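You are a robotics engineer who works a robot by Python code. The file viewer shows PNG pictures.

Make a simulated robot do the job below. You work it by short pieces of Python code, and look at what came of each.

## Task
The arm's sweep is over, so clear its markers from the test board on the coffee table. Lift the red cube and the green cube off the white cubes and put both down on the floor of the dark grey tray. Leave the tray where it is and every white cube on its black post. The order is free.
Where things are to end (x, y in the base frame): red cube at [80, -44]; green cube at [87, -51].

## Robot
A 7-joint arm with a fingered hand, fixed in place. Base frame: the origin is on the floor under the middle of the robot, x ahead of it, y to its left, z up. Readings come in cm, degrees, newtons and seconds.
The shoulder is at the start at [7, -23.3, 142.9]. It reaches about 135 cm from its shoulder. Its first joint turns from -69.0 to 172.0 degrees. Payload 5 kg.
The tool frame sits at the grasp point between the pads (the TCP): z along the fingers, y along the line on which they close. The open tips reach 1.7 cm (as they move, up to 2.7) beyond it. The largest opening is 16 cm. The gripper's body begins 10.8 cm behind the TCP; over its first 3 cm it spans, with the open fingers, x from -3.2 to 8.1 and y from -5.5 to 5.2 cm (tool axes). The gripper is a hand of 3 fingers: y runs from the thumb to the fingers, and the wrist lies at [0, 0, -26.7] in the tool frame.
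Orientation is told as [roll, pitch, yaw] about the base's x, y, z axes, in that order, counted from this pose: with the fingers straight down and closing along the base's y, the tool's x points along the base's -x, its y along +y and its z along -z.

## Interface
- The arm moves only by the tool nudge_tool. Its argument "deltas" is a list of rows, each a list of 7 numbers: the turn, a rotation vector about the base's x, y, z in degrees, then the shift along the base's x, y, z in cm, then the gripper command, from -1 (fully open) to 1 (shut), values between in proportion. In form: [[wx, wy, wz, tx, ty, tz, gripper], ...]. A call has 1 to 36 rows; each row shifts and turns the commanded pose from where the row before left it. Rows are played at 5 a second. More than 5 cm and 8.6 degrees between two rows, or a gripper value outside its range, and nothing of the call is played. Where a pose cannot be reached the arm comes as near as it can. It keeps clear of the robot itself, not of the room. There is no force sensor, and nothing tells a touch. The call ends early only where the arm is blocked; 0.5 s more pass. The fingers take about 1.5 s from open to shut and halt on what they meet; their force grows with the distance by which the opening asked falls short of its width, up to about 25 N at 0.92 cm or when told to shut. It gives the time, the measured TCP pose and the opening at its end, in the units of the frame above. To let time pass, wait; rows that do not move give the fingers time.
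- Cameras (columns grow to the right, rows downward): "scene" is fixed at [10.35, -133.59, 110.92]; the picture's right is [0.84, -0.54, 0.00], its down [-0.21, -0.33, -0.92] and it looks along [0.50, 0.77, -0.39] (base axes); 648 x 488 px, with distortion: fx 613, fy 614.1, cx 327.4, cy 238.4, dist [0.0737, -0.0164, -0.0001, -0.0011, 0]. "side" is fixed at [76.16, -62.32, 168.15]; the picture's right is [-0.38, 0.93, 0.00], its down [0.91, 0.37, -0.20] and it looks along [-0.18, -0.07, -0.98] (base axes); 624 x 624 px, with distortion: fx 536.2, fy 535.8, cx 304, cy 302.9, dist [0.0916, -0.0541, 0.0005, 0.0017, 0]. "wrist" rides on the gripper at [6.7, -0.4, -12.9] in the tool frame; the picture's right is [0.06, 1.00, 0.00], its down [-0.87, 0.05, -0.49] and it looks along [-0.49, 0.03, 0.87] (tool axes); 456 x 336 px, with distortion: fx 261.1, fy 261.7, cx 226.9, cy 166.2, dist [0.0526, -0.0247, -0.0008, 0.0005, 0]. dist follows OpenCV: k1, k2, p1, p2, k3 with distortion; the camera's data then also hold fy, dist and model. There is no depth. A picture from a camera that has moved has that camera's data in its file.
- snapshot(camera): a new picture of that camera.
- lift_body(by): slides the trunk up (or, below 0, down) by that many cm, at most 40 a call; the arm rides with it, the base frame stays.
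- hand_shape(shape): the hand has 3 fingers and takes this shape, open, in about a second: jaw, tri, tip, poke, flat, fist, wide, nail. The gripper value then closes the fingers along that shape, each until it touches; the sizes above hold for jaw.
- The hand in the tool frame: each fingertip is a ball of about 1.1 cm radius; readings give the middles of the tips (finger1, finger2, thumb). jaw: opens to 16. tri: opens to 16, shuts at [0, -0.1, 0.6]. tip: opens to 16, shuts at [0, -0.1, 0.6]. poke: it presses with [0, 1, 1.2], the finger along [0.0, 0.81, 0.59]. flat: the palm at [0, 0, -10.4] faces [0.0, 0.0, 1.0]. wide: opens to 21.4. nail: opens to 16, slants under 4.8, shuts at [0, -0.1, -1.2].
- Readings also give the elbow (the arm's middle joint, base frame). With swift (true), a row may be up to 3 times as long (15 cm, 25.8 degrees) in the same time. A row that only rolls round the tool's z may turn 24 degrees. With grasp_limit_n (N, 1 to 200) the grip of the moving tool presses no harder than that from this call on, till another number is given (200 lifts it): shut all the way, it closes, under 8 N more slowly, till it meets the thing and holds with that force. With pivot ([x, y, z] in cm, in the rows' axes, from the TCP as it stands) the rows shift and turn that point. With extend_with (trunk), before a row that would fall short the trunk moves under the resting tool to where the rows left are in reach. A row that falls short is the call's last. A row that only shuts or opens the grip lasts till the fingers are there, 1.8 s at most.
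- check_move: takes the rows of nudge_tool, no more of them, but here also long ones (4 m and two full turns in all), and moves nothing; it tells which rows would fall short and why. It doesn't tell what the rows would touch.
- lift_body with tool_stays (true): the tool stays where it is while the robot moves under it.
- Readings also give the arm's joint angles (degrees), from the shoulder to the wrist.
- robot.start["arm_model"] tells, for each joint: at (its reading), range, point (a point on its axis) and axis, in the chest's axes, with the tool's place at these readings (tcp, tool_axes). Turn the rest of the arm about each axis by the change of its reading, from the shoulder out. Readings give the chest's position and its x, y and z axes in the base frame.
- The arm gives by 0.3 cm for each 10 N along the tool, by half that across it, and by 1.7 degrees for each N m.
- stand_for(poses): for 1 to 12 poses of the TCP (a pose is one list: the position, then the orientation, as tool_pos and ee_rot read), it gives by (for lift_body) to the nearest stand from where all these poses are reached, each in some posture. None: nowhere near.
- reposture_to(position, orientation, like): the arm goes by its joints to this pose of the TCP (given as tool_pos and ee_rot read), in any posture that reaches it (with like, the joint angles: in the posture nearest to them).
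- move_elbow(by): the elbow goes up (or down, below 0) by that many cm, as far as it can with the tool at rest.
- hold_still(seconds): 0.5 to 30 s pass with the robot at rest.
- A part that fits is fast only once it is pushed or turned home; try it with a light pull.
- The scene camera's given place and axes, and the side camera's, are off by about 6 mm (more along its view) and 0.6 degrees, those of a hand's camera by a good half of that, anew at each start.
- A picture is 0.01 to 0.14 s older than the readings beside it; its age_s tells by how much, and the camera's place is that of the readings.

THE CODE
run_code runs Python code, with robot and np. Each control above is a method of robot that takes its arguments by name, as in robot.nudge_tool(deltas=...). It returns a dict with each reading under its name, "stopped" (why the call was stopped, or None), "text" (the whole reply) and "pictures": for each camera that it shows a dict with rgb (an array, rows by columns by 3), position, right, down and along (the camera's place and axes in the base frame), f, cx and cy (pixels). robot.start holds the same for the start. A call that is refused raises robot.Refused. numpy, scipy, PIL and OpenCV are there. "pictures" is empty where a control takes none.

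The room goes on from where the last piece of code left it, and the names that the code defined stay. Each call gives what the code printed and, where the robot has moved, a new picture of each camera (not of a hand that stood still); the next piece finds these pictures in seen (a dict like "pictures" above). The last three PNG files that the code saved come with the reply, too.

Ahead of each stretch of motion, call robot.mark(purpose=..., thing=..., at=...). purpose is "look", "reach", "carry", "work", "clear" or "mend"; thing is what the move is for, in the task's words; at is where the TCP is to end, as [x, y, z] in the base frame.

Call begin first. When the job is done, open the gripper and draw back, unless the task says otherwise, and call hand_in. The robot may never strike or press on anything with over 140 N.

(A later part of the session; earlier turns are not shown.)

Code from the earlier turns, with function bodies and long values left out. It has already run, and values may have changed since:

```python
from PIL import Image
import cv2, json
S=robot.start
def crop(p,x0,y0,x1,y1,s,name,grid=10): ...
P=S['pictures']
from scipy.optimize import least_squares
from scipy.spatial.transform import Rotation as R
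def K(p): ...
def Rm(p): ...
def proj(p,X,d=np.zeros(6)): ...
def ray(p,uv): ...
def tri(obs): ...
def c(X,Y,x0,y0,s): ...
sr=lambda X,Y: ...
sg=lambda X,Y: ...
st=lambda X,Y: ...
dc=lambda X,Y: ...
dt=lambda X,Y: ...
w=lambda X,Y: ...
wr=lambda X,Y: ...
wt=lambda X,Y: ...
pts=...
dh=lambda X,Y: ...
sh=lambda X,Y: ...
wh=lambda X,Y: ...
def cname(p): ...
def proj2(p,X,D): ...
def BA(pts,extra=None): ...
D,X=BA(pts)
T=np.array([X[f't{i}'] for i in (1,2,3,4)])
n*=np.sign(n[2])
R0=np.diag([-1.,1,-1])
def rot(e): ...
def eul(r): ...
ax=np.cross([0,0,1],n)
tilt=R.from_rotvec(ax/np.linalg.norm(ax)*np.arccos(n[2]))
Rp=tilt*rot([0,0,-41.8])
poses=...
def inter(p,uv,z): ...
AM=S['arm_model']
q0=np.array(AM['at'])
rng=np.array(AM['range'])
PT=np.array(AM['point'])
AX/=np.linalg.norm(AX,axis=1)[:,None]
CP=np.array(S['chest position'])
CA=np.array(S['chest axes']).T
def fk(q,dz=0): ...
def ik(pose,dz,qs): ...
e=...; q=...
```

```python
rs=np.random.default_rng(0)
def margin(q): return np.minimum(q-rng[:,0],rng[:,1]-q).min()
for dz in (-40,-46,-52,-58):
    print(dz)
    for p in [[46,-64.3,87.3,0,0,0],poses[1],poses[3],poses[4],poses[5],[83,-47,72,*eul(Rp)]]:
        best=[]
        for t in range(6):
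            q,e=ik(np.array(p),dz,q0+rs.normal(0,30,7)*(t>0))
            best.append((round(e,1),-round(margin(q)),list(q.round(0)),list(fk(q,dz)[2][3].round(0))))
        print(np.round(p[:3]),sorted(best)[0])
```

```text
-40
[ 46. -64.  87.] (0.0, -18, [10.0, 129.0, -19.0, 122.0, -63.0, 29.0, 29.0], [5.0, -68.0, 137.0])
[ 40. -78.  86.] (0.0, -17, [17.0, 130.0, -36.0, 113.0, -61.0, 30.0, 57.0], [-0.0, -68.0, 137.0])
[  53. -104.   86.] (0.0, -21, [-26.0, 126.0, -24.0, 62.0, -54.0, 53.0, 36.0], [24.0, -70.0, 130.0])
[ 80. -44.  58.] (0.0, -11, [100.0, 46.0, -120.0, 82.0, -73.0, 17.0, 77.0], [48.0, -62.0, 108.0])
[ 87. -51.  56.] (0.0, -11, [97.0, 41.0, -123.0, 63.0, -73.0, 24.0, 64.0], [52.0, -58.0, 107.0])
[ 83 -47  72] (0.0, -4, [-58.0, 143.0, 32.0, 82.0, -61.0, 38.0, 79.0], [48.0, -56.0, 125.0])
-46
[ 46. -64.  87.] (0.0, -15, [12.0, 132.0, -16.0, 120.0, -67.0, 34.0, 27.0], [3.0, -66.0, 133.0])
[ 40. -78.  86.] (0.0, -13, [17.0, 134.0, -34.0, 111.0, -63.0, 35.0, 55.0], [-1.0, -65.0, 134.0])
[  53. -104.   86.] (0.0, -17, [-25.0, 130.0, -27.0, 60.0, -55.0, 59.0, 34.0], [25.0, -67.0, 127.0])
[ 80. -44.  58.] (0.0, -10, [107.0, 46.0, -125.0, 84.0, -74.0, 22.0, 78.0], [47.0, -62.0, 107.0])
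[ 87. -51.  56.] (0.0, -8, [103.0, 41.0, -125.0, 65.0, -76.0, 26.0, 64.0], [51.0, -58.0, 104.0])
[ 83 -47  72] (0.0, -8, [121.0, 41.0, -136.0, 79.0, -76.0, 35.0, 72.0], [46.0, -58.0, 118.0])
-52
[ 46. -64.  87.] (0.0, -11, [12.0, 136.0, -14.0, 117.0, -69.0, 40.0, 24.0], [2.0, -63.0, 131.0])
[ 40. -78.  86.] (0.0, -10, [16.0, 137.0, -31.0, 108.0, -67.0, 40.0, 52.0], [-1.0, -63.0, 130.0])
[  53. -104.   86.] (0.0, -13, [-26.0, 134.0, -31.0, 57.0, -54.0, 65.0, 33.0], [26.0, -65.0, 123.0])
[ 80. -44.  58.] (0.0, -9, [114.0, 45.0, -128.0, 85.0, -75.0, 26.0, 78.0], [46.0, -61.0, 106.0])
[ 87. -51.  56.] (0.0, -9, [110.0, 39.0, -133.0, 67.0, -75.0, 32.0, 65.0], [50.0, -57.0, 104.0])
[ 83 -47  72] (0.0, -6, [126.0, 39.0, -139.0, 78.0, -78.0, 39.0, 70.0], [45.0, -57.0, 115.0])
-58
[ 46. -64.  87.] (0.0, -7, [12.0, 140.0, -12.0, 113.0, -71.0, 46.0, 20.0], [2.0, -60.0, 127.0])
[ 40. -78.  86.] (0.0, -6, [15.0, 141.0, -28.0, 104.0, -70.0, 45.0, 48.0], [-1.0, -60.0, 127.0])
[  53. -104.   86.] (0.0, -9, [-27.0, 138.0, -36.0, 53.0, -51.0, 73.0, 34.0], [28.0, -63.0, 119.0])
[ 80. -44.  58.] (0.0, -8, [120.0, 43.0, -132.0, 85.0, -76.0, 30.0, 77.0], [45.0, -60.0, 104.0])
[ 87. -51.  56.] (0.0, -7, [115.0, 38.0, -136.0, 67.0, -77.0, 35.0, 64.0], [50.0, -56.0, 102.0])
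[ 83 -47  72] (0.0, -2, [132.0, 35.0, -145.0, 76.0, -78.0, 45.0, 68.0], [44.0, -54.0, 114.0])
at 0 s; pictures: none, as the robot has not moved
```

```python
def mk(lean):
    Rg=rot([0,0,-45])*rot([0,-lean,0]); Rq=tilt*rot([0,0,-41.8])*rot([0,-lean,0])
    return Rg,Rq,[[39.8,-77.9,86,*eul(Rg)],[39.8,-77.9,76.3,*eul(Rg)],[80.3,-44.1,68,*eul(Rq)],[80.3,-44.1,58,*eul(Rq)],[53.2,-104.2,86,*eul(Rg)],[53.2,-104.2,76.3,*eul(Rg)],[87.3,-51.1,70,*eul(Rq)],[87.3,-51.1,56.5,*eul(Rq)]]
for lean in (15,22):
    Rg,Rq,ps=mk(lean); print('lean',lean,(Rg.as_matrix()@R0)[:,2].round(2),robot.stand_for(poses=[list(map(float,p)) for p in ps])['text'])
    for dz in (-25,-32,-40):
        print(dz);q=q0
        for p in ps:
            q,e=ik(np.array(p),dz,q);print('  ',np.round(p[:3]),q.round(0),round(e,2),round(margin(q)),fk(q,dz)[2][3].round(0))
```

```text
lean 15 [ 0.18 -0.18 -0.97] by: -30.0
-25
   [ 40. -78.  86.] [ 27. 122. -53. 123. -49.  -1.  61.] 0.0 21 [ -3. -73. 143.]
   [ 40. -78.  76.] [ 25. 115. -60. 121. -44.  -9.  59.] 0.0 23 [ -0. -76. 137.]
   [ 80. -44.  68.] [  95.   49. -115.   91.  -70.   -4.   84.] 0.0 14 [ 47. -64. 119.]
   [ 80. -44.  58.] [  84.   47. -112.   86.  -66.   -9.   80.] 0.0 18 [ 47. -62. 113.]
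   [  53. -104.   86.] [ -4. 110. -27.  78. -50.  17.  40.] 0.0 34 [ 12. -77. 135.]
   [  53. -104.   76.] [-12. 105. -23.  76. -46.  13.  40.] 0.0 38 [ 13. -78. 130.]
   [ 87. -51.  70.] [-66. 147.  21.  83. -39.  19.  90.] 2.37 0 [ 52. -53. 134.]
   [ 87. -51.  56.] [-66. 147.  11.  90. -22.  11.  96.] 46.91 0 [ 52. -53. 134.]
-32
   [ 40. -78.  86.] [ 30. 125. -48. 123. -55.   5.  61.] 0.0 21 [ -6. -71. 138.]
   [ 40. -78.  76.] [ 28. 119. -56. 123. -49.  -4.  61.] 0.0 21 [ -3. -74. 134.]
   [ 80. -44.  68.] [ 103.   49. -120.   94.  -72.    0.   85.] 0.0 12 [ 46. -64. 118.]
   [ 80. -44.  58.] [  93.   48. -117.   90.  -68.   -5.   83.] 0.0 16 [ 47. -63. 111.]
   [  53. -104.   86.] [ -3. 116. -28.  78. -51.  22.  41.] 0.0 31 [ 12. -75. 133.]
   [  53. -104.   76.] [ -8. 110. -27.  78. -46.  17.  42.] 0.0 37 [ 13. -77. 128.]
   [ 87. -51.  70.] [-64. 142.  31.  83. -52.  18.  84.] 0.0 2 [ 49. -56. 128.]
   [ 87. -51.  56.] [-66. 147.  15.  87. -30.  15.  94.] 21.99 0 [ 52. -53. 127.]
-40
   [ 40. -78.  86.] [ 31. 129. -42. 122. -60.  12.  61.] 0.0 18 [ -8. -68. 133.]
   [ 40. -78.  76.] [ 30. 124. -50. 123. -54.   3.  61.] 0.0 21 [ -5. -72. 129.]
   [ 80. -44.  68.] [ 112.   48. -124.   96.  -74.    6.   86.] 0.0 10 [ 45. -63. 116.]
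   [ 80. -44.  58.] [ 103.   48. -122.   94.  -70.   -0.   86.] 0.0 14 [ 46. -63. 110.]
   [  53. -104.   86.] [ -3. 121. -27.  77. -53.  28.  40.] 0.0 26 [ 12. -72. 130.]
   [  53. -104.   76.] [ -5. 116. -29.  78. -48.  22.  42.] 0.0 31 [ 12. -75. 125.]
   [ 87. -51.  70.] [-58. 142.  31.  84. -57.  22.  83.] 0.0 5 [ 47. -56. 125.]
   [ 87. -51.  56.] [-66. 146.  24.  82. -43.  19.  89.] 0.0 0 [ 52. -54. 119.]
lean 22 [ 0.26 -0.26 -0.93] by: -30.0
-25
   [ 40. -78.  86.] [ 32. 122. -58. 127. -47. -10.  61.] 0.0 17 [ -6. -73. 142.]
   [ 40. -78.  76.] [ 32. 115. -67. 125. -41. -18.  58.] 0.0 19 [ -3. -76. 136.]
   [ 80. -44.  68.] [  94.   50. -115.   95.  -70.  -13.   87.] 0.0 14 [ 46. -64. 119.]
   [ 80. -44.  58.] [  83.   48. -110.   90.  -66.  -19.   83.] 0.0 18 [ 47. -63. 112.]
   [  53. -104.   86.] [ 17. 106. -39.  83. -53.   5.  37.] 0.0 31 [  6. -78. 131.]
   [  53. -104.   76.] [  8. 103. -39.  82. -43.   3.  39.] 0.0 41 [  9. -79. 128.]
   [ 87. -51.  70.] [  93.   49. -111.   82.  -71.  -10.   74.] 0.0 13 [ 47. -63. 118.]
   [ 87. -51.  56.] [  79.   47. -105.   74.  -64.  -15.   69.] 0.0 20 [ 47. -62. 109.]
-32
   [ 40. -78.  86.] [ 35. 125. -53. 127. -53.  -4.  62.] 0.0 17 [ -9. -71. 137.]
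   [ 40. -78.  76.] [ 35. 119. -62. 126. -47. -13.  60.] 0.0 18 [ -6. -74. 132.]
   [ 80. -44.  68.] [ 103.   49. -120.   98.  -72.   -8.   89.] 0.0 12 [ 46. -64. 118.]
   [ 80. -44.  58.] [  92.   49. -116.   94.  -68.  -14.   86.] 0.0 16 [ 47. -63. 111.]
   [  53. -104.   86.] [ 11. 112. -34.  83. -52.  11.  39.] 0.0 32 [  6. -76. 130.]
   [  53. -104.   76.] [  6. 108. -37.  83. -44.   8.  41.] 0.0 39 [  8. -77. 127.]
   [ 87. -51.  70.] [-63. 141.  31.  88. -52.   8.  87.] 0.0 3 [ 49. -57. 129.]
   [ 87. -51.  56.] [-66. 147.  16.  90. -31.   6.  95.] 19.37 0 [ 52. -53. 127.]
-40
   [ 40. -78.  86.] [ 37. 129. -45. 126. -59.   4.  62.] 0.0 18 [-11. -69. 131.]
   [ 40. -78.  76.] [ 37. 124. -55. 127. -53.  -6.  61.] 0.0 17 [ -8. -72. 127.]
   [ 80. -44.  68.] [ 112.   49. -124.  100.  -74.   -2.   90.] 0.0 10 [ 44. -64. 116.]
   [ 80. -44.  58.] [ 102.   49. -121.   98.  -70.   -9.   89.] 0.0 14 [ 46. -64. 109.]
   [  53. -104.   86.] [  8. 118. -31.  83. -53.  17.  40.] 0.0 29 [  7. -74. 128.]
   [  53. -104.   76.] [  7. 114. -35.  84. -47.  12.  42.] 0.0 33 [  8. -76. 124.]
   [ 87. -51.  70.] [-57. 141.  31.  89. -56.  12.  86.] 0.0 6 [ 46. -57. 125.]
   [ 87. -51.  56.] [-66. 144.  27.  87. -45.   8.  90.] 0.0 0 [ 51. -55. 119.]
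at 0 s; pictures: scene, wrist, side
```

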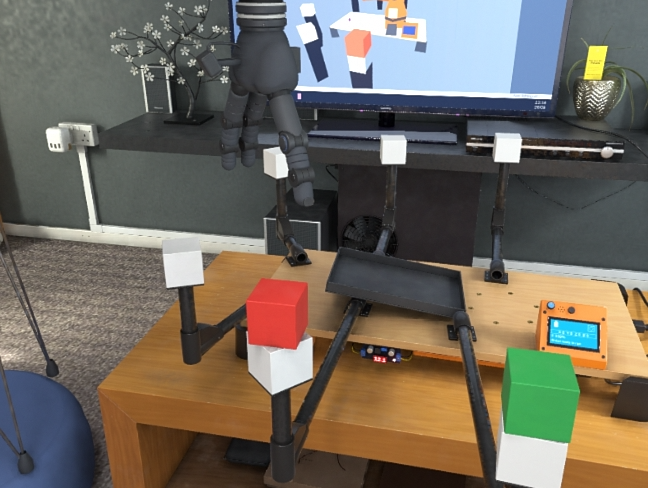

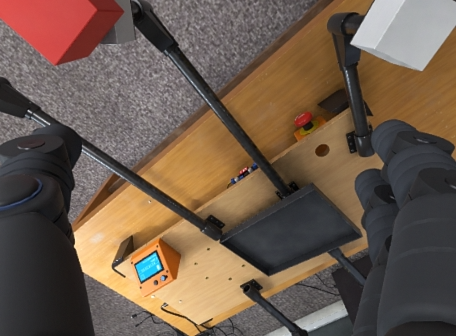

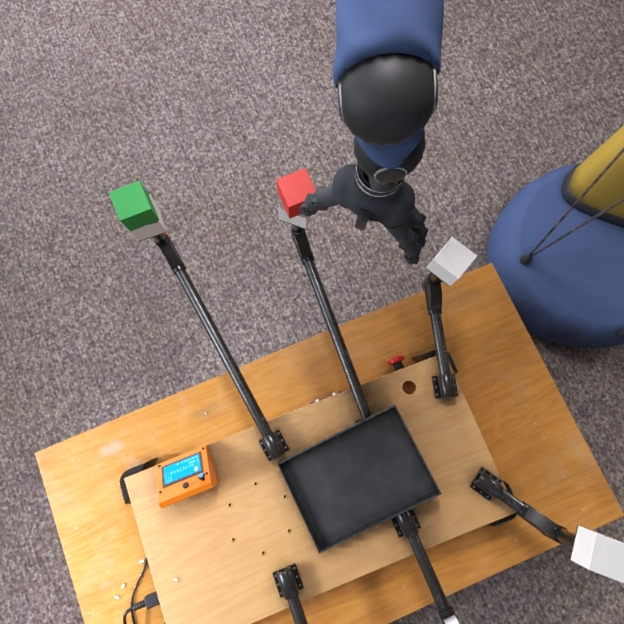

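```python
robot.mark(purpose='reach',thing='red cube',at=[39.8,-77.9,76.3])
r=robot.lift_body(by=-32,tool_stays=True)
print(r['text'])
```

```text
time_s: 5.3
tool_pos: [46.0, -64.31, 87.53]
ee_rot: [0.1, 0.1, -0.1]
grip_width: 16.0
shape: jaw
fingertips: [[1.52, 8.94, 0.66], [-1.53, 8.99, 0.58], [0.05, -9.21, 0.47]]
joint angles: [7.0, 124.0, -20.7, 124.3, -60.6, 20.8, 31.3]
elbow: [6.92, -70.77, 141.62]
trunk travel left (down, up): [-49.9, 44.1]
chest position: [0.19, -0.71, 111.01]
chest axes: [[1.0, 0.0, -0.0018], [0.0, 1.0, 0.0059], [0.0018, -0.0059, 1.0]]
at 5 s; pictures: scene, wrist, side
```

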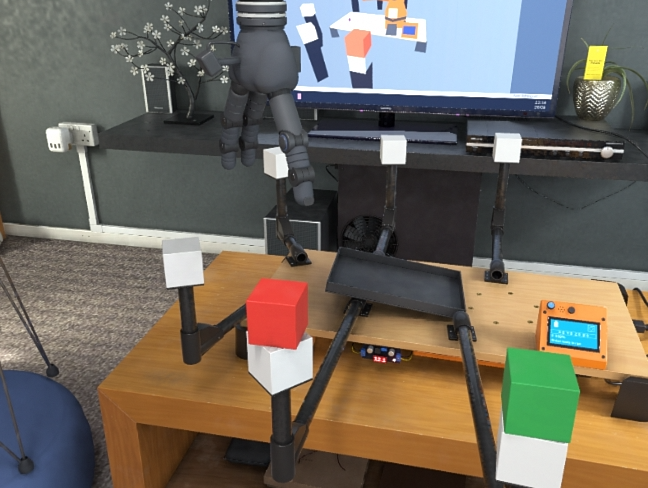

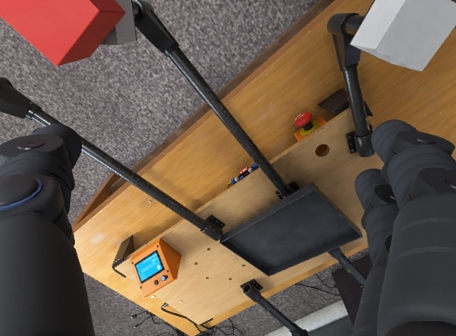

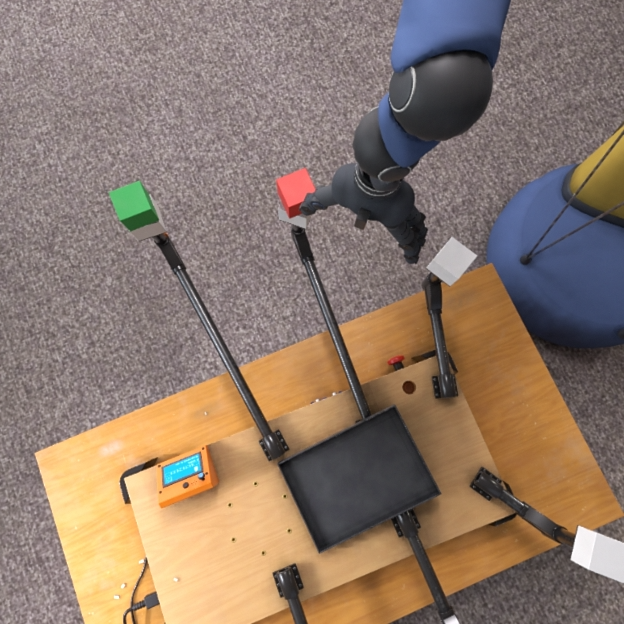

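```python
from scipy.spatial.transform import Slerp
from scipy.interpolate import CubicSpline, PchipInterpolator
last=r
cmd=[np.array(r['tool_pos']),rot(r['ee_rot']),-1.0]
def gv(wd): return 1-2*wd/16
def longrows(start,wps):
    p,Rr=start[0],start[1];rows=[]
    for q,Rq_,g in wps:
        rows.append([*np.degrees((Rq_*Rr.inv()).as_rotvec()),*(np.array(q)-p),g]);p,Rr=np.array(q),Rq_
    return [[float(v) for v in x] for x in rows]
LEAN=16
Rg,Rq,_=mk(LEAN)
zt=(Rg.as_matrix()@R0)[:,2]
cr=np.array([39.77,-77.89,75.1]); cg=np.array([53.18,-104.23,75.1])
gr=cr+[0,0,.2]-1.3*zt; gg=cg+[0,0,.2]-1.3*zt
Rt=Rq*Rg.inv()
Tc=T.mean(0)
def floorz(x,y,depth=1.7):
    o=Tc-depth*n; return o[2]-(n[0]*(x-o[0])+n[1]*(y-o[1]))/n[2]
def cube_goal(x,y):
    b=np.array([x,y,0.])-2.85*n*[1,1,0]; b[2]=floorz(b[0],b[1]); return b+2.85*n
pr=cube_goal(80,-44)+Rt.apply(gr-cr); pg=cube_goal(87,-51)+Rt.apply(gg-cg)
print(gr,gg,pr,pg)
up=np.array([0,0,1.])
plan=[(gr-8*zt,Rg,-.3),(gr,Rg,-.3),(gr+6*up,Rg,1),(pr+10*up,Rq,1),(pr,Rq,1),(pr+11*up,Rq,0),(gg-10*zt,Rg,-.3),(gg,Rg,-.3),(gg+6*up,Rg,1),(pg+10*up,Rq,1),(pg,Rq,1),(pg+15*up,Rq,0)]
o=robot.check_move(deltas=longrows(cmd,plan));print(o['text'])
```

```text
[ 39.51662344 -77.63662344  76.5496402 ] [  52.92662344 -103.97662344   76.5496402 ] [ 79.93721044 -43.84686889  58.63188647] [ 86.93721044 -50.84686889  57.23983032]
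would fall short: row 5 (row 5: joint 1, 2 at its end (1 is at the shoulder); short by 0.7 cm and 0.0 degrees; another posture of the arm reaches the last pose; with extend_with the robot looks for a place from which the rows are in reach)
fingertips at the last pose, as now bent (base frame): [[91.7, -43.1, 70.9], [93.9, -45.0, 71.3], [80.8, -57.6, 72.1]]
at 5 s; pictures: scene, wrist, side
```

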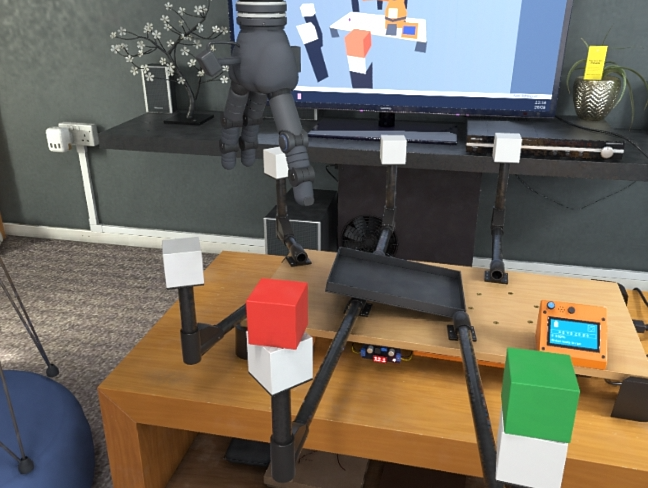

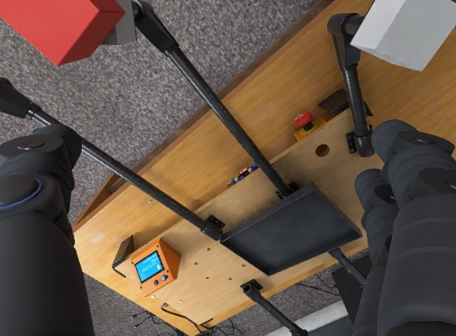

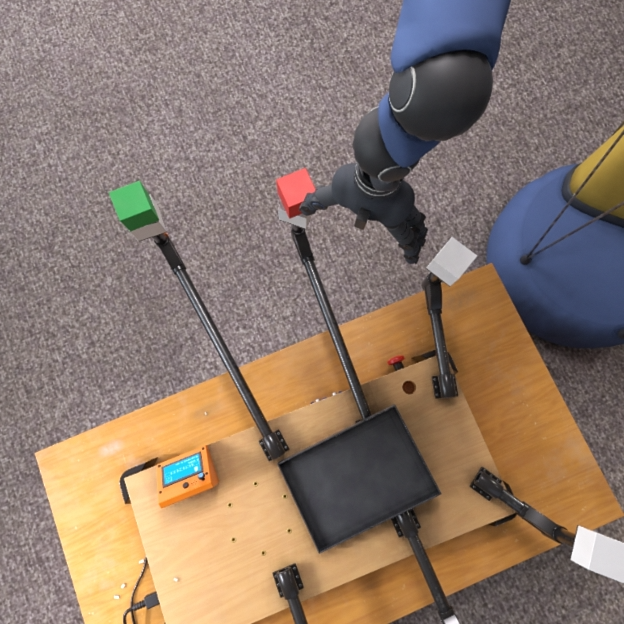

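```python
def mkplan(lean,yaw=-45,side=0):
    Rg=rot([0,0,yaw])*rot([0,-lean,0])*rot([side,0,0]); Rq=Rt*Rg
    zt=(Rg.as_matrix()@R0)[:,2]
    gr=cr+[0,0,.2]-1.3*zt; gg=cg+[0,0,.2]-1.3*zt
    pr=cube_goal(80,-44)+Rt.apply(gr-cr); pg=cube_goal(87,-51)+Rt.apply(gg-cg)
    return [(gr-8*zt,Rg,-.3),(gr,Rg,-.3),(gr+6*up,Rg,1),(pr+10*up,Rq,1),(pr,Rq,1),(pr+11*up,Rq,0),(gg-10*zt,Rg,-.3),(gg,Rg,-.3),(gg+6*up,Rg,1),(pg+10*up,Rq,1),(pg,Rq,1),(pg+15*up,Rq,0)]
for lean,yaw in [(16,-45),(25,-45),(35,-45),(16,45),(25,45)]:
    pl=mkplan(lean,yaw)
    print(lean,yaw,'all',robot.check_move(deltas=longrows(cmd,pl))['text'].split('\n')[0])
    print(lean,yaw,'green',robot.check_move(deltas=longrows(cmd,pl[6:]))['text'].split('\n')[0])
print(o.keys())
```

```text
16 -45 all would fall short: row 5 (row 5: joint 1, 2 at its end (1 is at the shoulder); short by 0.7 cm and 0.0 degrees; another posture of the arm reaches the last pose; with extend_with the robot looks for a place from which the rows are in reach)
16 -45 green every row is in reach
25 -45 all would fall short: row 5 (row 5: joint 1, 2 at its end (1 is at the shoulder); short by 1.0 cm and 0.0 degrees; another posture of the arm reaches the last pose; with extend_with the robot looks for a place from which the rows are in reach)
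25 -45 green every row is in reach
35 -45 all would fall short: row 5 (row 5: joint 1, 2 at its end (1 is at the shoulder); short by 2.7 cm and 0.0 degrees; another posture of the arm reaches the last pose; with extend_with the robot looks for a place from which the rows are in reach)
35 -45 green every row is in reach
16 45 all would fall short: row 11 (row 11: joint 1, 2 at its end (1 is at the shoulder); short by 3.9 cm and 0.0 degrees; another posture of the arm reaches the last pose; with extend_with the robot looks for a place from which the rows are in reach)
16 45 green would fall short: row 5 (row 5: joint 1, 2 at its end (1 is at the shoulder); short by 3.9 cm and 0.0 degrees; another posture of the arm reaches the last pose; with extend_with the robot looks for a place from which the rows are in reach)
25 45 all would fall short: row 7, 8, 9 (row 7: joint 3, 5 at its end (1 is at the shoulder); short by 21.2 cm and 2.0 degrees; another posture of the arm reaches the last pose; with extend_with the robot looks for a place from which the rows are in reach)
25 45 green would fall short: row 5 (row 5: joint 1 at its end (1 is at the shoulder); short by 3.8 cm and 0.0 degrees; another posture of the arm reaches the last pose; with extend_with the robot looks for a place from which the rows are in reach)
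dict_keys(['stopped', 'text', 'would fall short', 'fingertips at the last pose, as now bent (base frame)', 'pictures'])
at 5 s; pictures: scene, wrist, side
```

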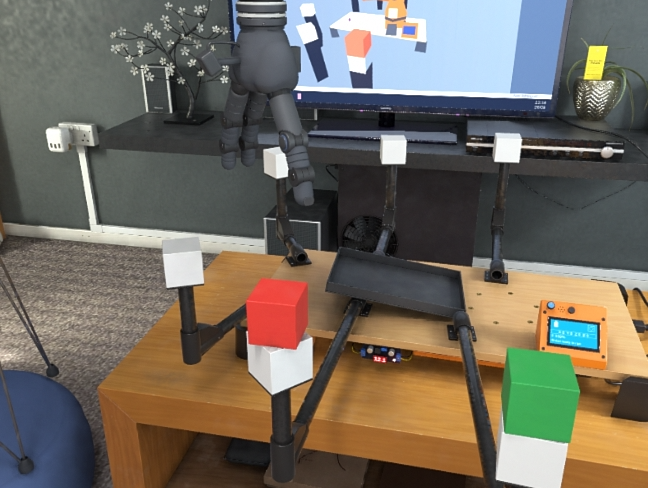

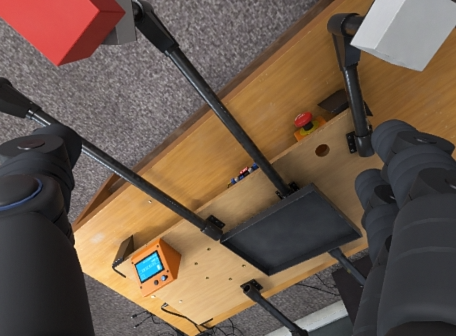

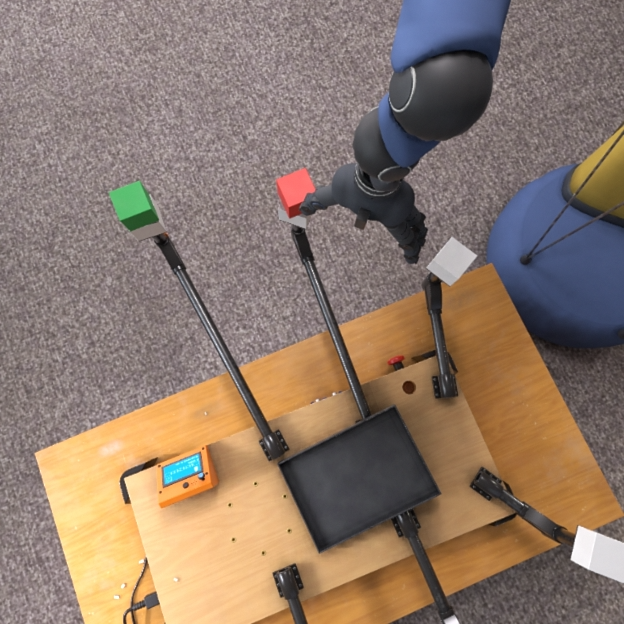

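```python
for lean in (10,16,22):
    pl=mkplan(lean); Rg_,Rq_=pl[0][1],pl[3][1]; gr_,pr_=pl[1][0],pl[4][0]
    Rh=Slerp([0,1],R.concatenate([Rg_,Rq_]))(.5)
    print(lean,'base',robot.check_move(deltas=longrows(cmd,pl))['would fall short'])
    print(lean,'green first',robot.check_move(deltas=longrows(cmd,pl[6:]+pl[:6]))['text'].split('\n')[0][:100])
    for via in ([62,-72,78],[66,-74,74],[58,-63,72],[60,-62,80]):
        p2=pl[:3]+[(np.array(via,float),Rh,1),(pr_+7*up,Rq_,1)]+pl[4:]
        print(lean,via,robot.check_move(deltas=longrows(cmd,p2))['text'].split('\n')[0][:100])
```

```text
10 base row 5, 11, 12 (row 5: joint 1, 2 at its end (1 is at the shoulder); short by 1.2 cm and 0.0 degrees; another posture of the arm reaches the last pose; with extend_with the robot looks for a place from which the rows are in reach)
10 green first would fall short: row 5, 6, 11 (row 5: joint 1, 2 at its end (1 is at the shoulder); short by 7.1 cm
10 [62, -72, 78] would fall short: row 6, 12, 13 (row 6: joint 1, 2 at its end (1 is at the shoulder); short by 1.3 c
10 [66, -74, 74] would fall short: row 6, 12, 13 (row 6: joint 1, 2 at its end (1 is at the shoulder); short by 1.3 c
10 [58, -63, 72] would fall short: row 6, 12, 13 (row 6: joint 1, 2 at its end (1 is at the shoulder); short by 1.2 c
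10 [60, -62, 80] would fall short: row 6, 12, 13 (row 6: joint 1, 2 at its end (1 is at the shoulder); short by 1.3 c
16 base row 5 (row 5: joint 1, 2 at its end (1 is at the shoulder); short by 0.7 cm and 0.0 degrees; another posture of the arm reaches the last pose; with extend_with the robot looks for a place from which the rows are in reach)
16 green first would fall short: row 7, 8, 9, 10 (row 7: joint 3, 5 at its end (1 is at the shoulder); short by 23.
16 [62, -72, 78] would fall short: row 6 (row 6: joint 1, 2 at its end (1 is at the shoulder); short by 0.7 cm and 0.
16 [66, -74, 74] would fall short: row 6 (row 6: joint 1, 2 at its end (1 is at the shoulder); short by 0.7 cm and 0.
16 [58, -63, 72] would fall short: row 6 (row 6: joint 1, 2 at its end (1 is at the shoulder); short by 0.7 cm and 0.
16 [60, -62, 80] would fall short: row 6 (row 6: joint 1, 2 at its end (1 is at the shoulder); short by 0.7 cm and 0.
22 base row 5 (row 5: joint 1, 2 at its end (1 is at the shoulder); short by 0.7 cm and 0.0 degrees; another posture of the arm reaches the last pose; with extend_with the robot looks for a place from which the rows are in reach)
22 green first would fall short: row 7, 8, 9, 10 (row 7: joint 3, 5 at its end (1 is at the shoulder); short by 23.
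22 [62, -72, 78] would fall short: row 6 (row 6: joint 1, 2 at its end (1 is at the shoulder); short by 0.8 cm and 0.
22 [66, -74, 74] would fall short: row 8 (row 8: joint 3, 5 at its end (1 is at the shoulder); short by 23.7 cm and 4
22 [58, -63, 72] would fall short: row 8 (row 8: joint 3, 5 at its end (1 is at the shoulder); short by 23.7 cm and 4
22 [60, -62, 80] would fall short: row 6 (row 6: joint 1, 2 at its end (1 is at the shoulder); short by 0.8 cm and 0.
at 5 s; pictures: scene, wrist, side
```

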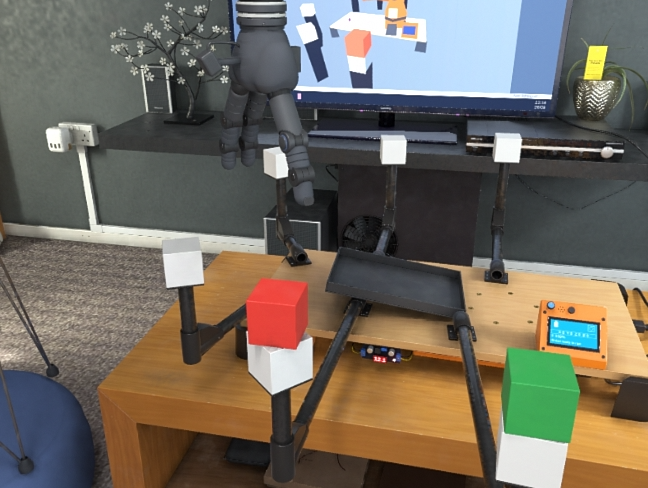

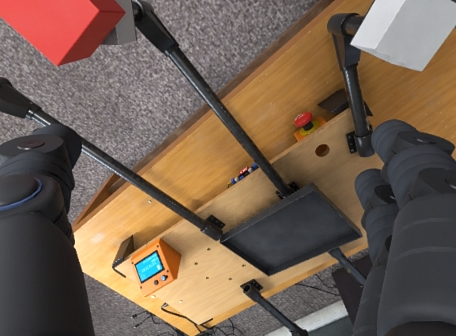

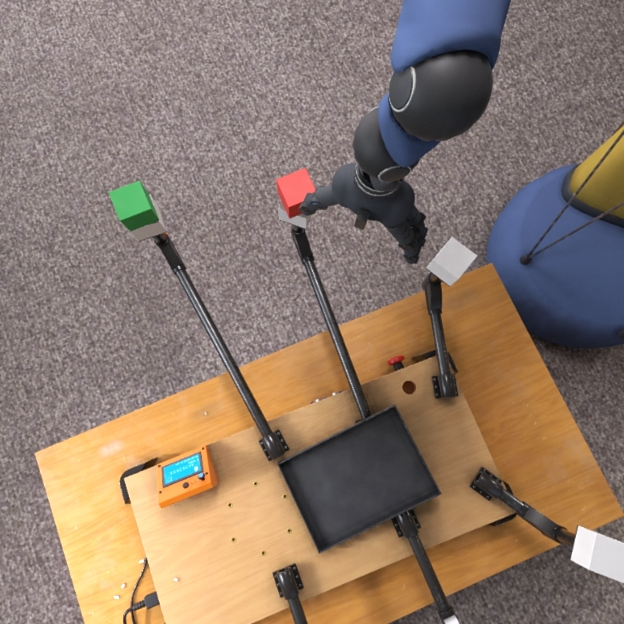

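```python
def path(wps,vmax=3.8,wmax=7.0,acc=1.2,rnd=4.0,start=None):
    """smooth rows through waypoints (pos,rot,grip); corners rounded"""
    st_=start or cmd
    W=[(np.array(st_[0],float),st_[1],st_[2])]+[(np.array(p,float),r_,g) for p,r_,g in wps]
    V=np.array([[*p,*(np.degrees((r_*W[0][1].inv()).as_rotvec())*vmax/wmax),g] for p,r_,g in W])
    dist=lambda d:np.maximum(np.linalg.norm(d[...,:3],axis=-1),np.linalg.norm(d[...,3:6],axis=-1))
    pts_=[V[0]]
    for i in range(1,len(V)-1):
        a,b=V[i-1]-V[i],V[i+1]-V[i]
        A=V[i]+a*min(.5,rnd/dist(a));B=V[i]+b*min(.5,rnd/dist(b))
        for t in np.linspace(0,1,12): pts_.append((1-t)**2*A+2*t*(1-t)*V[i]+t*t*B)
    pts_.append(V[-1]);pts_=np.array(pts_)
    s=np.r_[0,np.cumsum(dist(np.diff(pts_,axis=0))+1e-9)];L=s[-1]
    for N in range(1,80):
        k=np.arange(N);v=np.minimum(vmax,acc*(np.minimum(k,N-1-k)+.6))
        if v.sum()>=L:break
    ss=np.cumsum(v)*L/v.sum()
    Q=np.array([np.interp(ss,s,pts_[:,j]) for j in range(7)]).T
    return longrows(st_,[(q[:3],R.from_rotvec(np.radians(q[3:6]*wmax/vmax))*W[0][1],float(np.clip(q[6],-1,1))) for q in Q])
def play(rows,**kw):
    global last
    last=robot.nudge_tool(deltas=rows,**kw)
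    for x in rows:
        cmd[0]=cmd[0]+x[3:6];cmd[1]=R.from_rotvec(np.radians(x[:3]))*cmd[1];cmd[2]=x[6]
    print(len(rows),'rows; stopped',last['stopped']);print(last['text']);print('cmd',cmd[0].round(2),eul(cmd[1]).round(1))
rows=path([(gr-7.5*zt,Rg,gv(10))])
print(robot.check_move(deltas=rows)['text'])
robot.mark(purpose='reach',thing='red cube',at=[float(v) for v in gr])
play(rows)
```

```text
every row is in reach
fingertips at the last pose, as now bent (base frame): [[43.4, -68.8, 82.7], [45.4, -70.8, 83.5], [31.5, -82.6, 83.2]]
10 rows; stopped None
time_s: 7.7
tool_pos: [37.99, -76.12, 83.51]
ee_rot: [-0.2, -16.1, -44.7]
grip_width: 10.0
shape: jaw
fingertips: [[1.54, 5.99, 0.63], [-1.45, 5.99, 0.57], [0.07, -6.17, 0.43]]
joint angles: [28.7, 127.1, -51.5, 128.1, -50.2, 0.5, 63.5]
elbow: [-6.35, -70.11, 139.75]
joints allow a turn about the tool's z of: [110.0, -240.0]
trunk travel left (down, up): [-49.9, 44.1]
chest position: [0.1, -0.72, 110.92]
chest axes: [[1.0, -0.0001, -0.0008], [0.0001, 1.0, 0.0061], [0.0008, -0.0061, 1.0]]
cmd [ 38.05 -76.17  83.76] [ -0. -16. -45.]
at 8 s; pictures: scene, wrist, side
```

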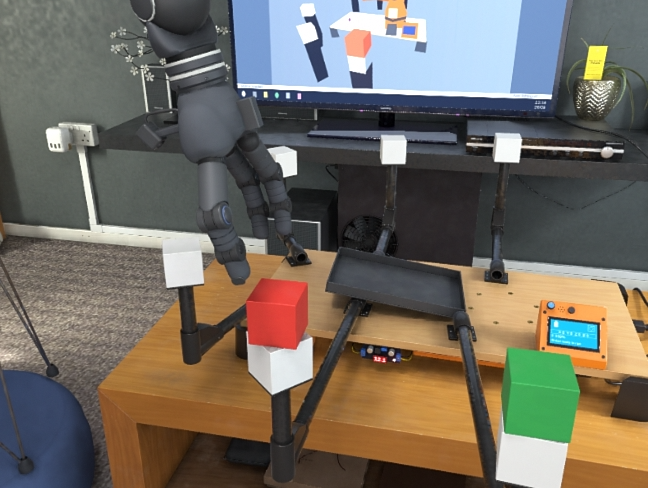

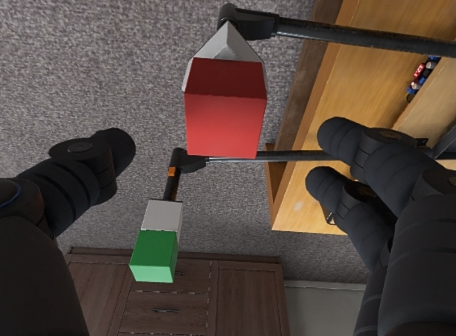

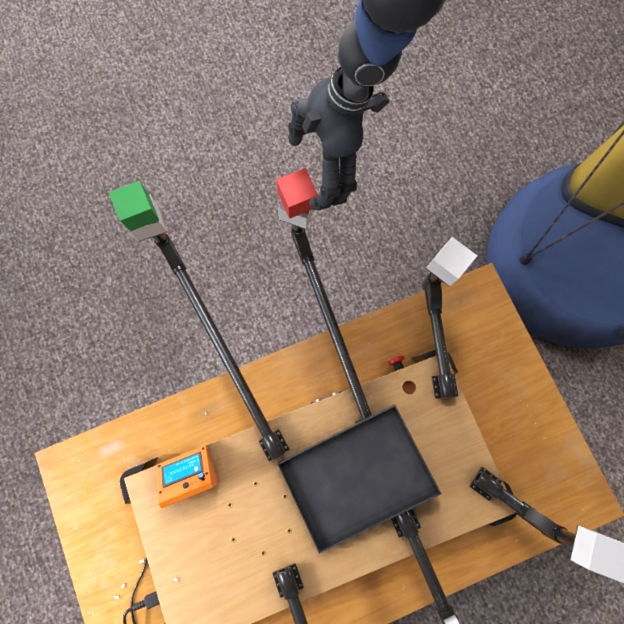

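```python
W1=seen['wrist']
def overlay(p,X3,x0,y0,x1,y1,s,name,cam='wrist'):
    crop(p,x0,y0,x1,y1,s,name)
    im=np.array(Image.open(name))
    d=D[cam].copy()
    if cam=='wrist': d=np.r_[Rm(p).T@d[:3],Rm(p).T@d[3:]]
    for u,v in proj(p,X3,d):
        cv2.circle(im,(int((u-x0+.5)*s),int((v-y0+.5)*s)),3,(0,255,255),1)
    Image.fromarray(im).save(name)
def corners(cc,Rr): return np.array([cc+Rr.apply(np.array([a,b,z])*2.85) for a in(-1,1) for b in(-1,1) for z in(-1,1)])
R45=rot([0,0,45.5])
overlay(W1,corners(cr,R45),160,30,300,175,6,'a.png')
overlay(W1,corners(cg,R45),110,190,210,300,7,'b.png')
```

```text
at 8 s; pictures: a.png, b.png
```

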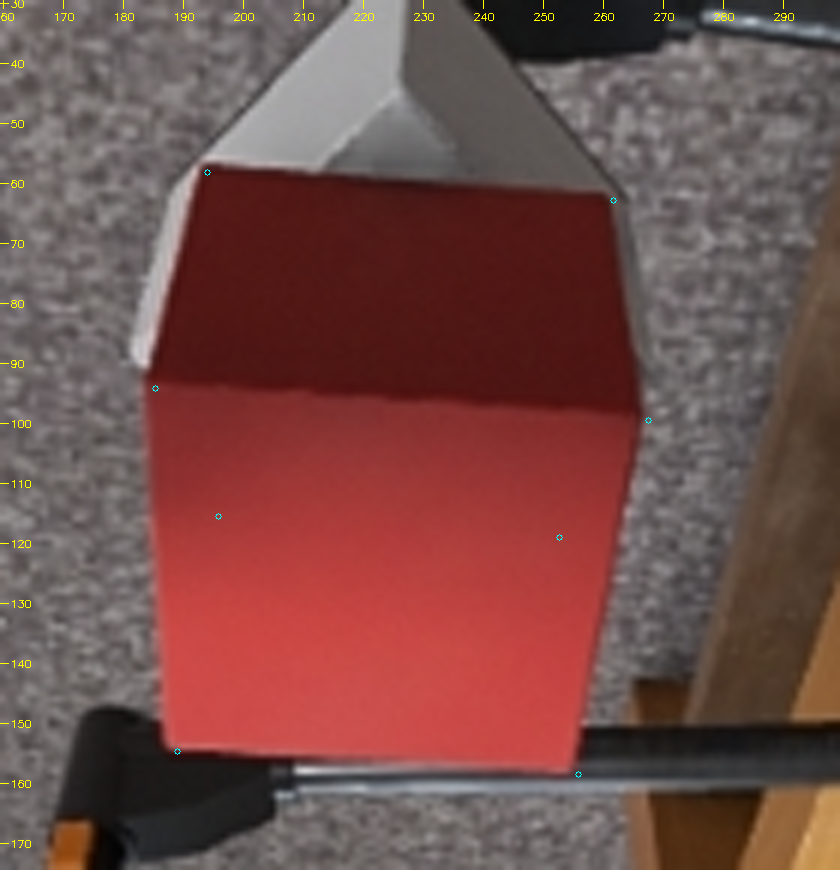

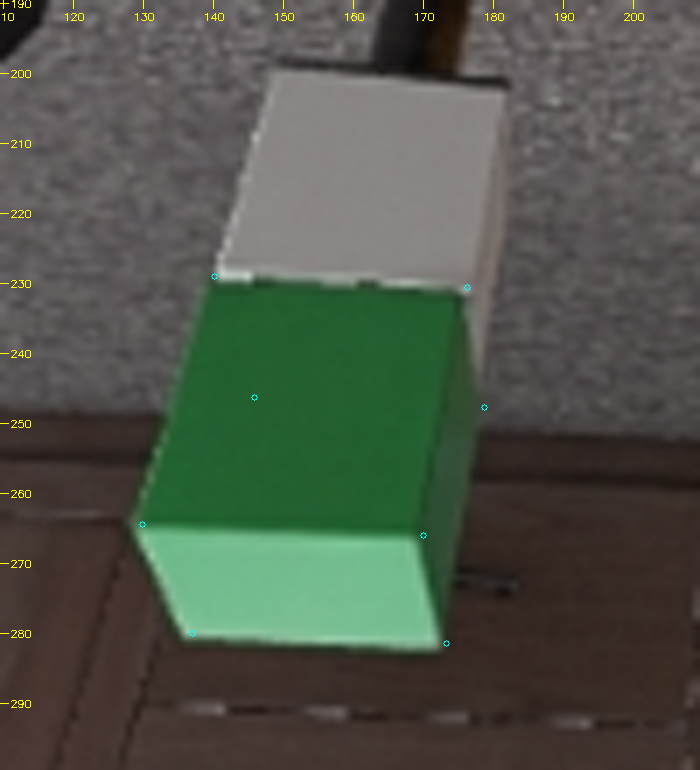

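```python
w1=lambda X_,Y_:(W1,c(X_,Y_,160,30,6)); w2=lambda X_,Y_:(W1,c(X_,Y_,110,190,7))
pts['rA'].append(w1(144,379));pts['rB'].append(w1(642,414));pts['rC'].append(w1(574,774));pts['rD'].append(w1(165,749))
pts['gA'].append(w2(132,524));pts['gB'].append(w2(417,536));pts['gC'].append(w2(441,649));pts['gD'].append(w2(183,639));pts['gBb'].append(w2(464,291))
import io,contextlib
with contextlib.redirect_stdout(io.StringIO()): D,X=BA(pts)
cr=np.mean([X['r'+k] for k in 'ABCD'],0)-[0,0,2.85]; cg=np.mean([X['g'+k] for k in 'ABCD'],0)-[0,0,2.85]
T=np.array([X[f't{i}'] for i in (1,2,3,4)]);Tc=T.mean(0);n=np.linalg.svd(T-Tc)[2][2]; n*=np.sign(n[2])
print(D,cr,cg,Tc,n)
yt=(Rg.as_matrix()@R0)[:,1]
gr=cr+[0,0,.35]-.55*zt+.08*yt
cmd[0]=np.array(last['tool_pos'])
rows=path([(gr,Rg,gv(8.5))],vmax=2.5,acc=.8)
rows+=[[0,0,0,0,0,0,1.0]]
robot.mark(purpose='reach',thing='red cube',at=[float(v) for v in gr])
play(rows,grasp_limit_n=12)
```

```text
{'scene': array([-0.18243008,  0.07936173,  0.69416369, -0.21776411,  0.02059941,
       -0.35735337]), 'side': array([ 0.25291339,  0.18410377, -0.34093604,  0.13951444,  0.5752522 ,
       -0.26619226]), 'wrist': array([ 0.21283431, -0.14923249,  0.10196898, -0.22323426,  0.15489748,
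       -0.12833903])} [ 39.64433682 -77.68837314  75.11977044] [  53.0729108  -104.04288998   75.05836924] [ 83.3837619  -47.24177792  55.12041405] [ 0.14032873 -0.05673648  0.98847803]
8 rows; stopped None
time_s: 11.9
tool_pos: [39.65, -77.38, 76.38]
ee_rot: [-0.3, -16.0, -44.7]
grip_width: 5.31
shape: jaw
fingertips: [[1.54, 3.81, 0.54], [-1.56, 3.72, 0.54], [-0.05, -3.7, 0.48]]
joint angles: [26.6, 120.6, -55.1, 124.9, -47.5, -5.4, 61.8]
elbow: [-2.76, -73.13, 135.04]
joints allow a turn about the tool's z of: [110.0, -240.0]
trunk travel left (down, up): [-49.9, 44.1]
chest position: [0.12, -0.74, 110.92]
chest axes: [[1.0, 0.0, -0.001], [0.0, 1.0, 0.0062], [0.001, -0.0062, 1.0]]
cmd [ 39.59 -77.52  76.  ] [ -0. -16. -45.]
at 12 s; pictures: scene, wrist, side
```

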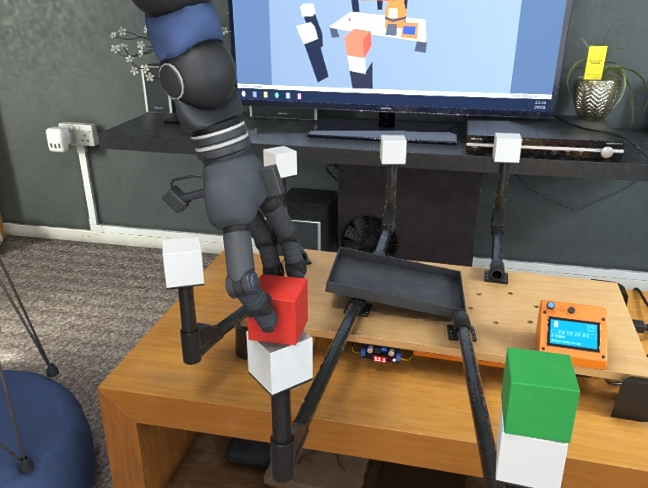

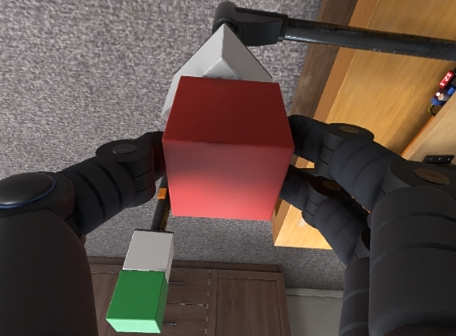

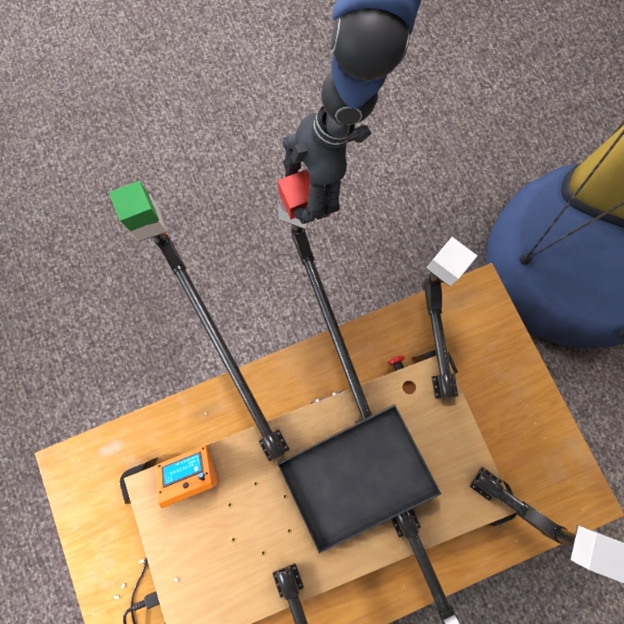

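```python
ax=np.cross([0,0,1],n); tilt=R.from_rotvec(ax/np.linalg.norm(ax)*np.arccos(n[2]))
Rt=tilt*rot([0,0,2.8]); Rq=Rt*Rg
hold=np.array(last['tool_pos'])-cr
pr=cube_goal(80,-44)+Rt.apply(hold); print(pr)
rows=path([(cmd[0]+8*up,Rg,1),(pr+[-9,-8,17],Rq,1),(pr+12.5*up,Rq,1)],rnd=4.5,acc=1.0)
o=robot.check_move(deltas=rows);print(o['text'],len(rows))
if 'every row' in o['text']:
    robot.mark(purpose='carry',thing='red cube',at=[float(v) for v in pr])
    play(rows)
```

```text
[ 80.16876638 -43.76375609  58.21478381]
every row is in reach
fingertips at the last pose, as now bent (base frame): [[81.6, -39.9, 69.9], [83.7, -42.0, 70.3], [77.6, -46.6, 70.6]] 20
20 rows; stopped None
time_s: 16.8
tool_pos: [80.08, -43.62, 70.85]
ee_rot: [-3.2, -7.7, -41.5]
grip_width: 5.31
shape: jaw
fingertips: [[1.54, 3.81, 0.54], [-1.56, 3.72, 0.54], [-0.05, -3.7, 0.48]]
joint angles: [-57.9, 142.7, 29.5, 99.2, -51.8, 11.2, 96.2]
elbow: [47.48, -55.78, 132.43]
joints allow a turn about the tool's z of: [80.0, -270.0]
trunk travel left (down, up): [-49.9, 44.1]
chest position: [0.47, -0.48, 111.02]
chest axes: [[1.0, 0.0002, -0.0046], [-0.0002, 1.0, 0.0045], [0.0046, -0.0045, 1.0]]
cmd [ 80.17 -43.76  70.71] [ -3.   -7.8 -41.6]
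at 17 s; pictures: scene, wrist, side
```

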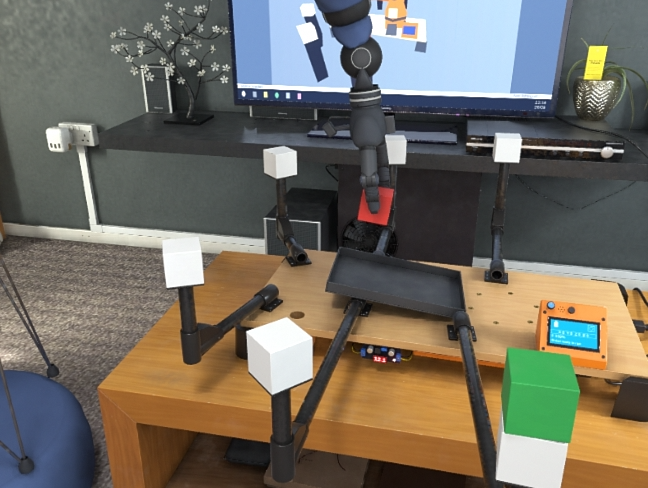

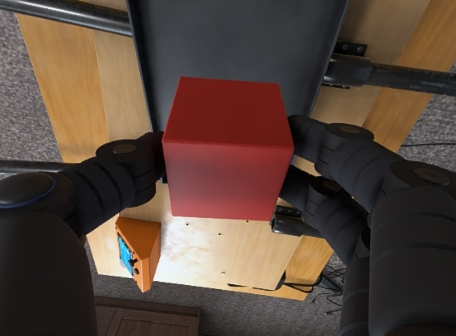

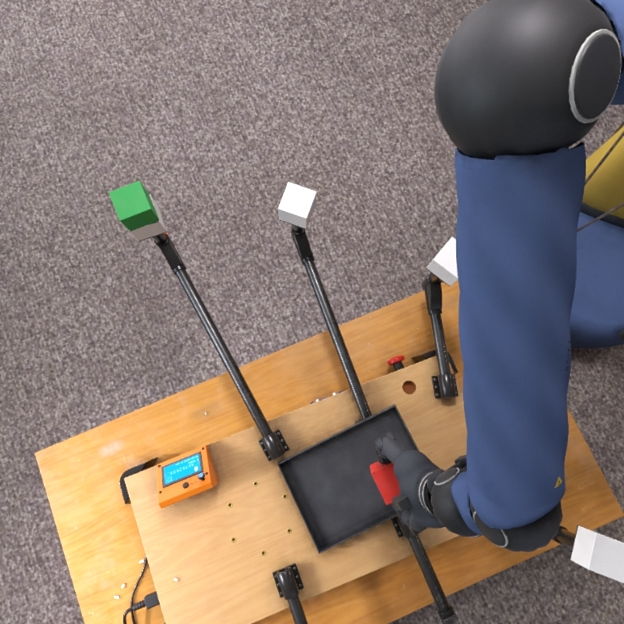

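```python
W2=seen['wrist'];Sc2=seen['scene'];last2=last
robot.mark(purpose='carry',thing='red cube',at=[float(v) for v in pr])
last=robot.lift_body(by=-10.5);print(last['text'])
```

```text
time_s: 18.7
tool_pos: [80.06, -43.62, 60.43]
ee_rot: [-3.2, -7.7, -41.5]
grip_width: 5.31
shape: jaw
fingertips: [[1.54, 3.81, 0.54], [-1.56, 3.72, 0.54], [-0.05, -3.7, 0.48]]
joint angles: [-58.0, 142.5, 29.8, 99.2, -52.1, 11.1, 96.0]
elbow: [47.66, -56.01, 122.17]
trunk travel left (down, up): [-39.4, 54.6]
chest position: [0.43, -0.39, 100.44]
chest axes: [[1.0, 0.0, -0.0045], [0.0, 1.0, 0.0044], [0.0045, -0.0044, 1.0]]
at 19 s; pictures: scene, wrist, side
```

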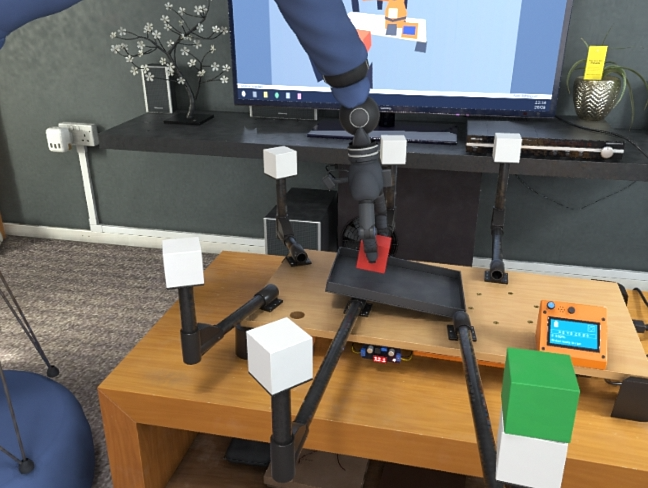

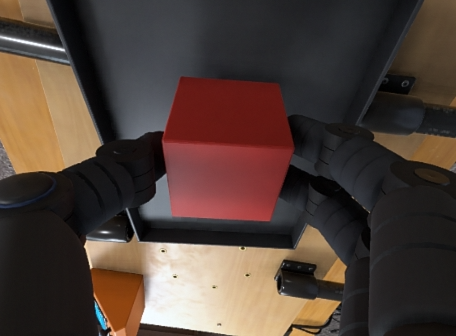

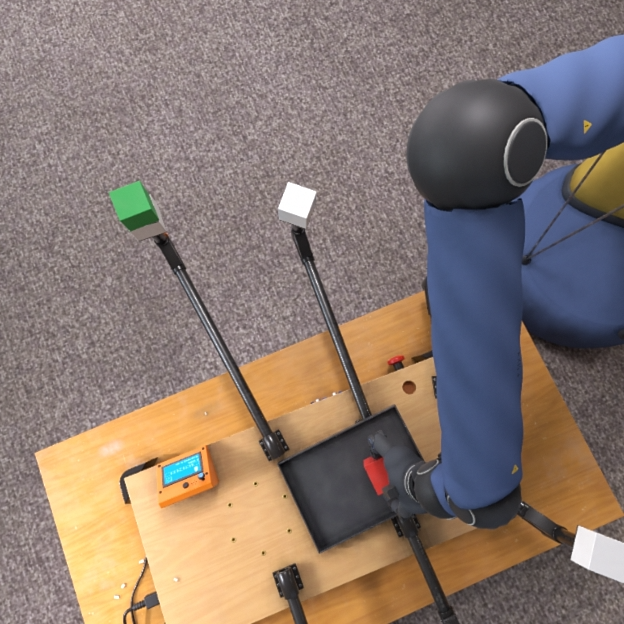

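```python
W3=seen['wrist'];Sc3=seen['scene'];Sd3=seen['side']
def bright(p,g=.5):
    q=dict(p);q['rgb']=(255*np.clip((p['rgb']/255.)*2.2,0,1)**.8).astype(np.uint8);return q
crop(bright(W3),110,190,330,300,5,'a.png')
crop(W3,150,60,310,230,6,'b.png')
crop(Sc3,335,220,415,300,11,'c.png')
```

```text
at 19 s; pictures: a.png, b.png, c.png
```

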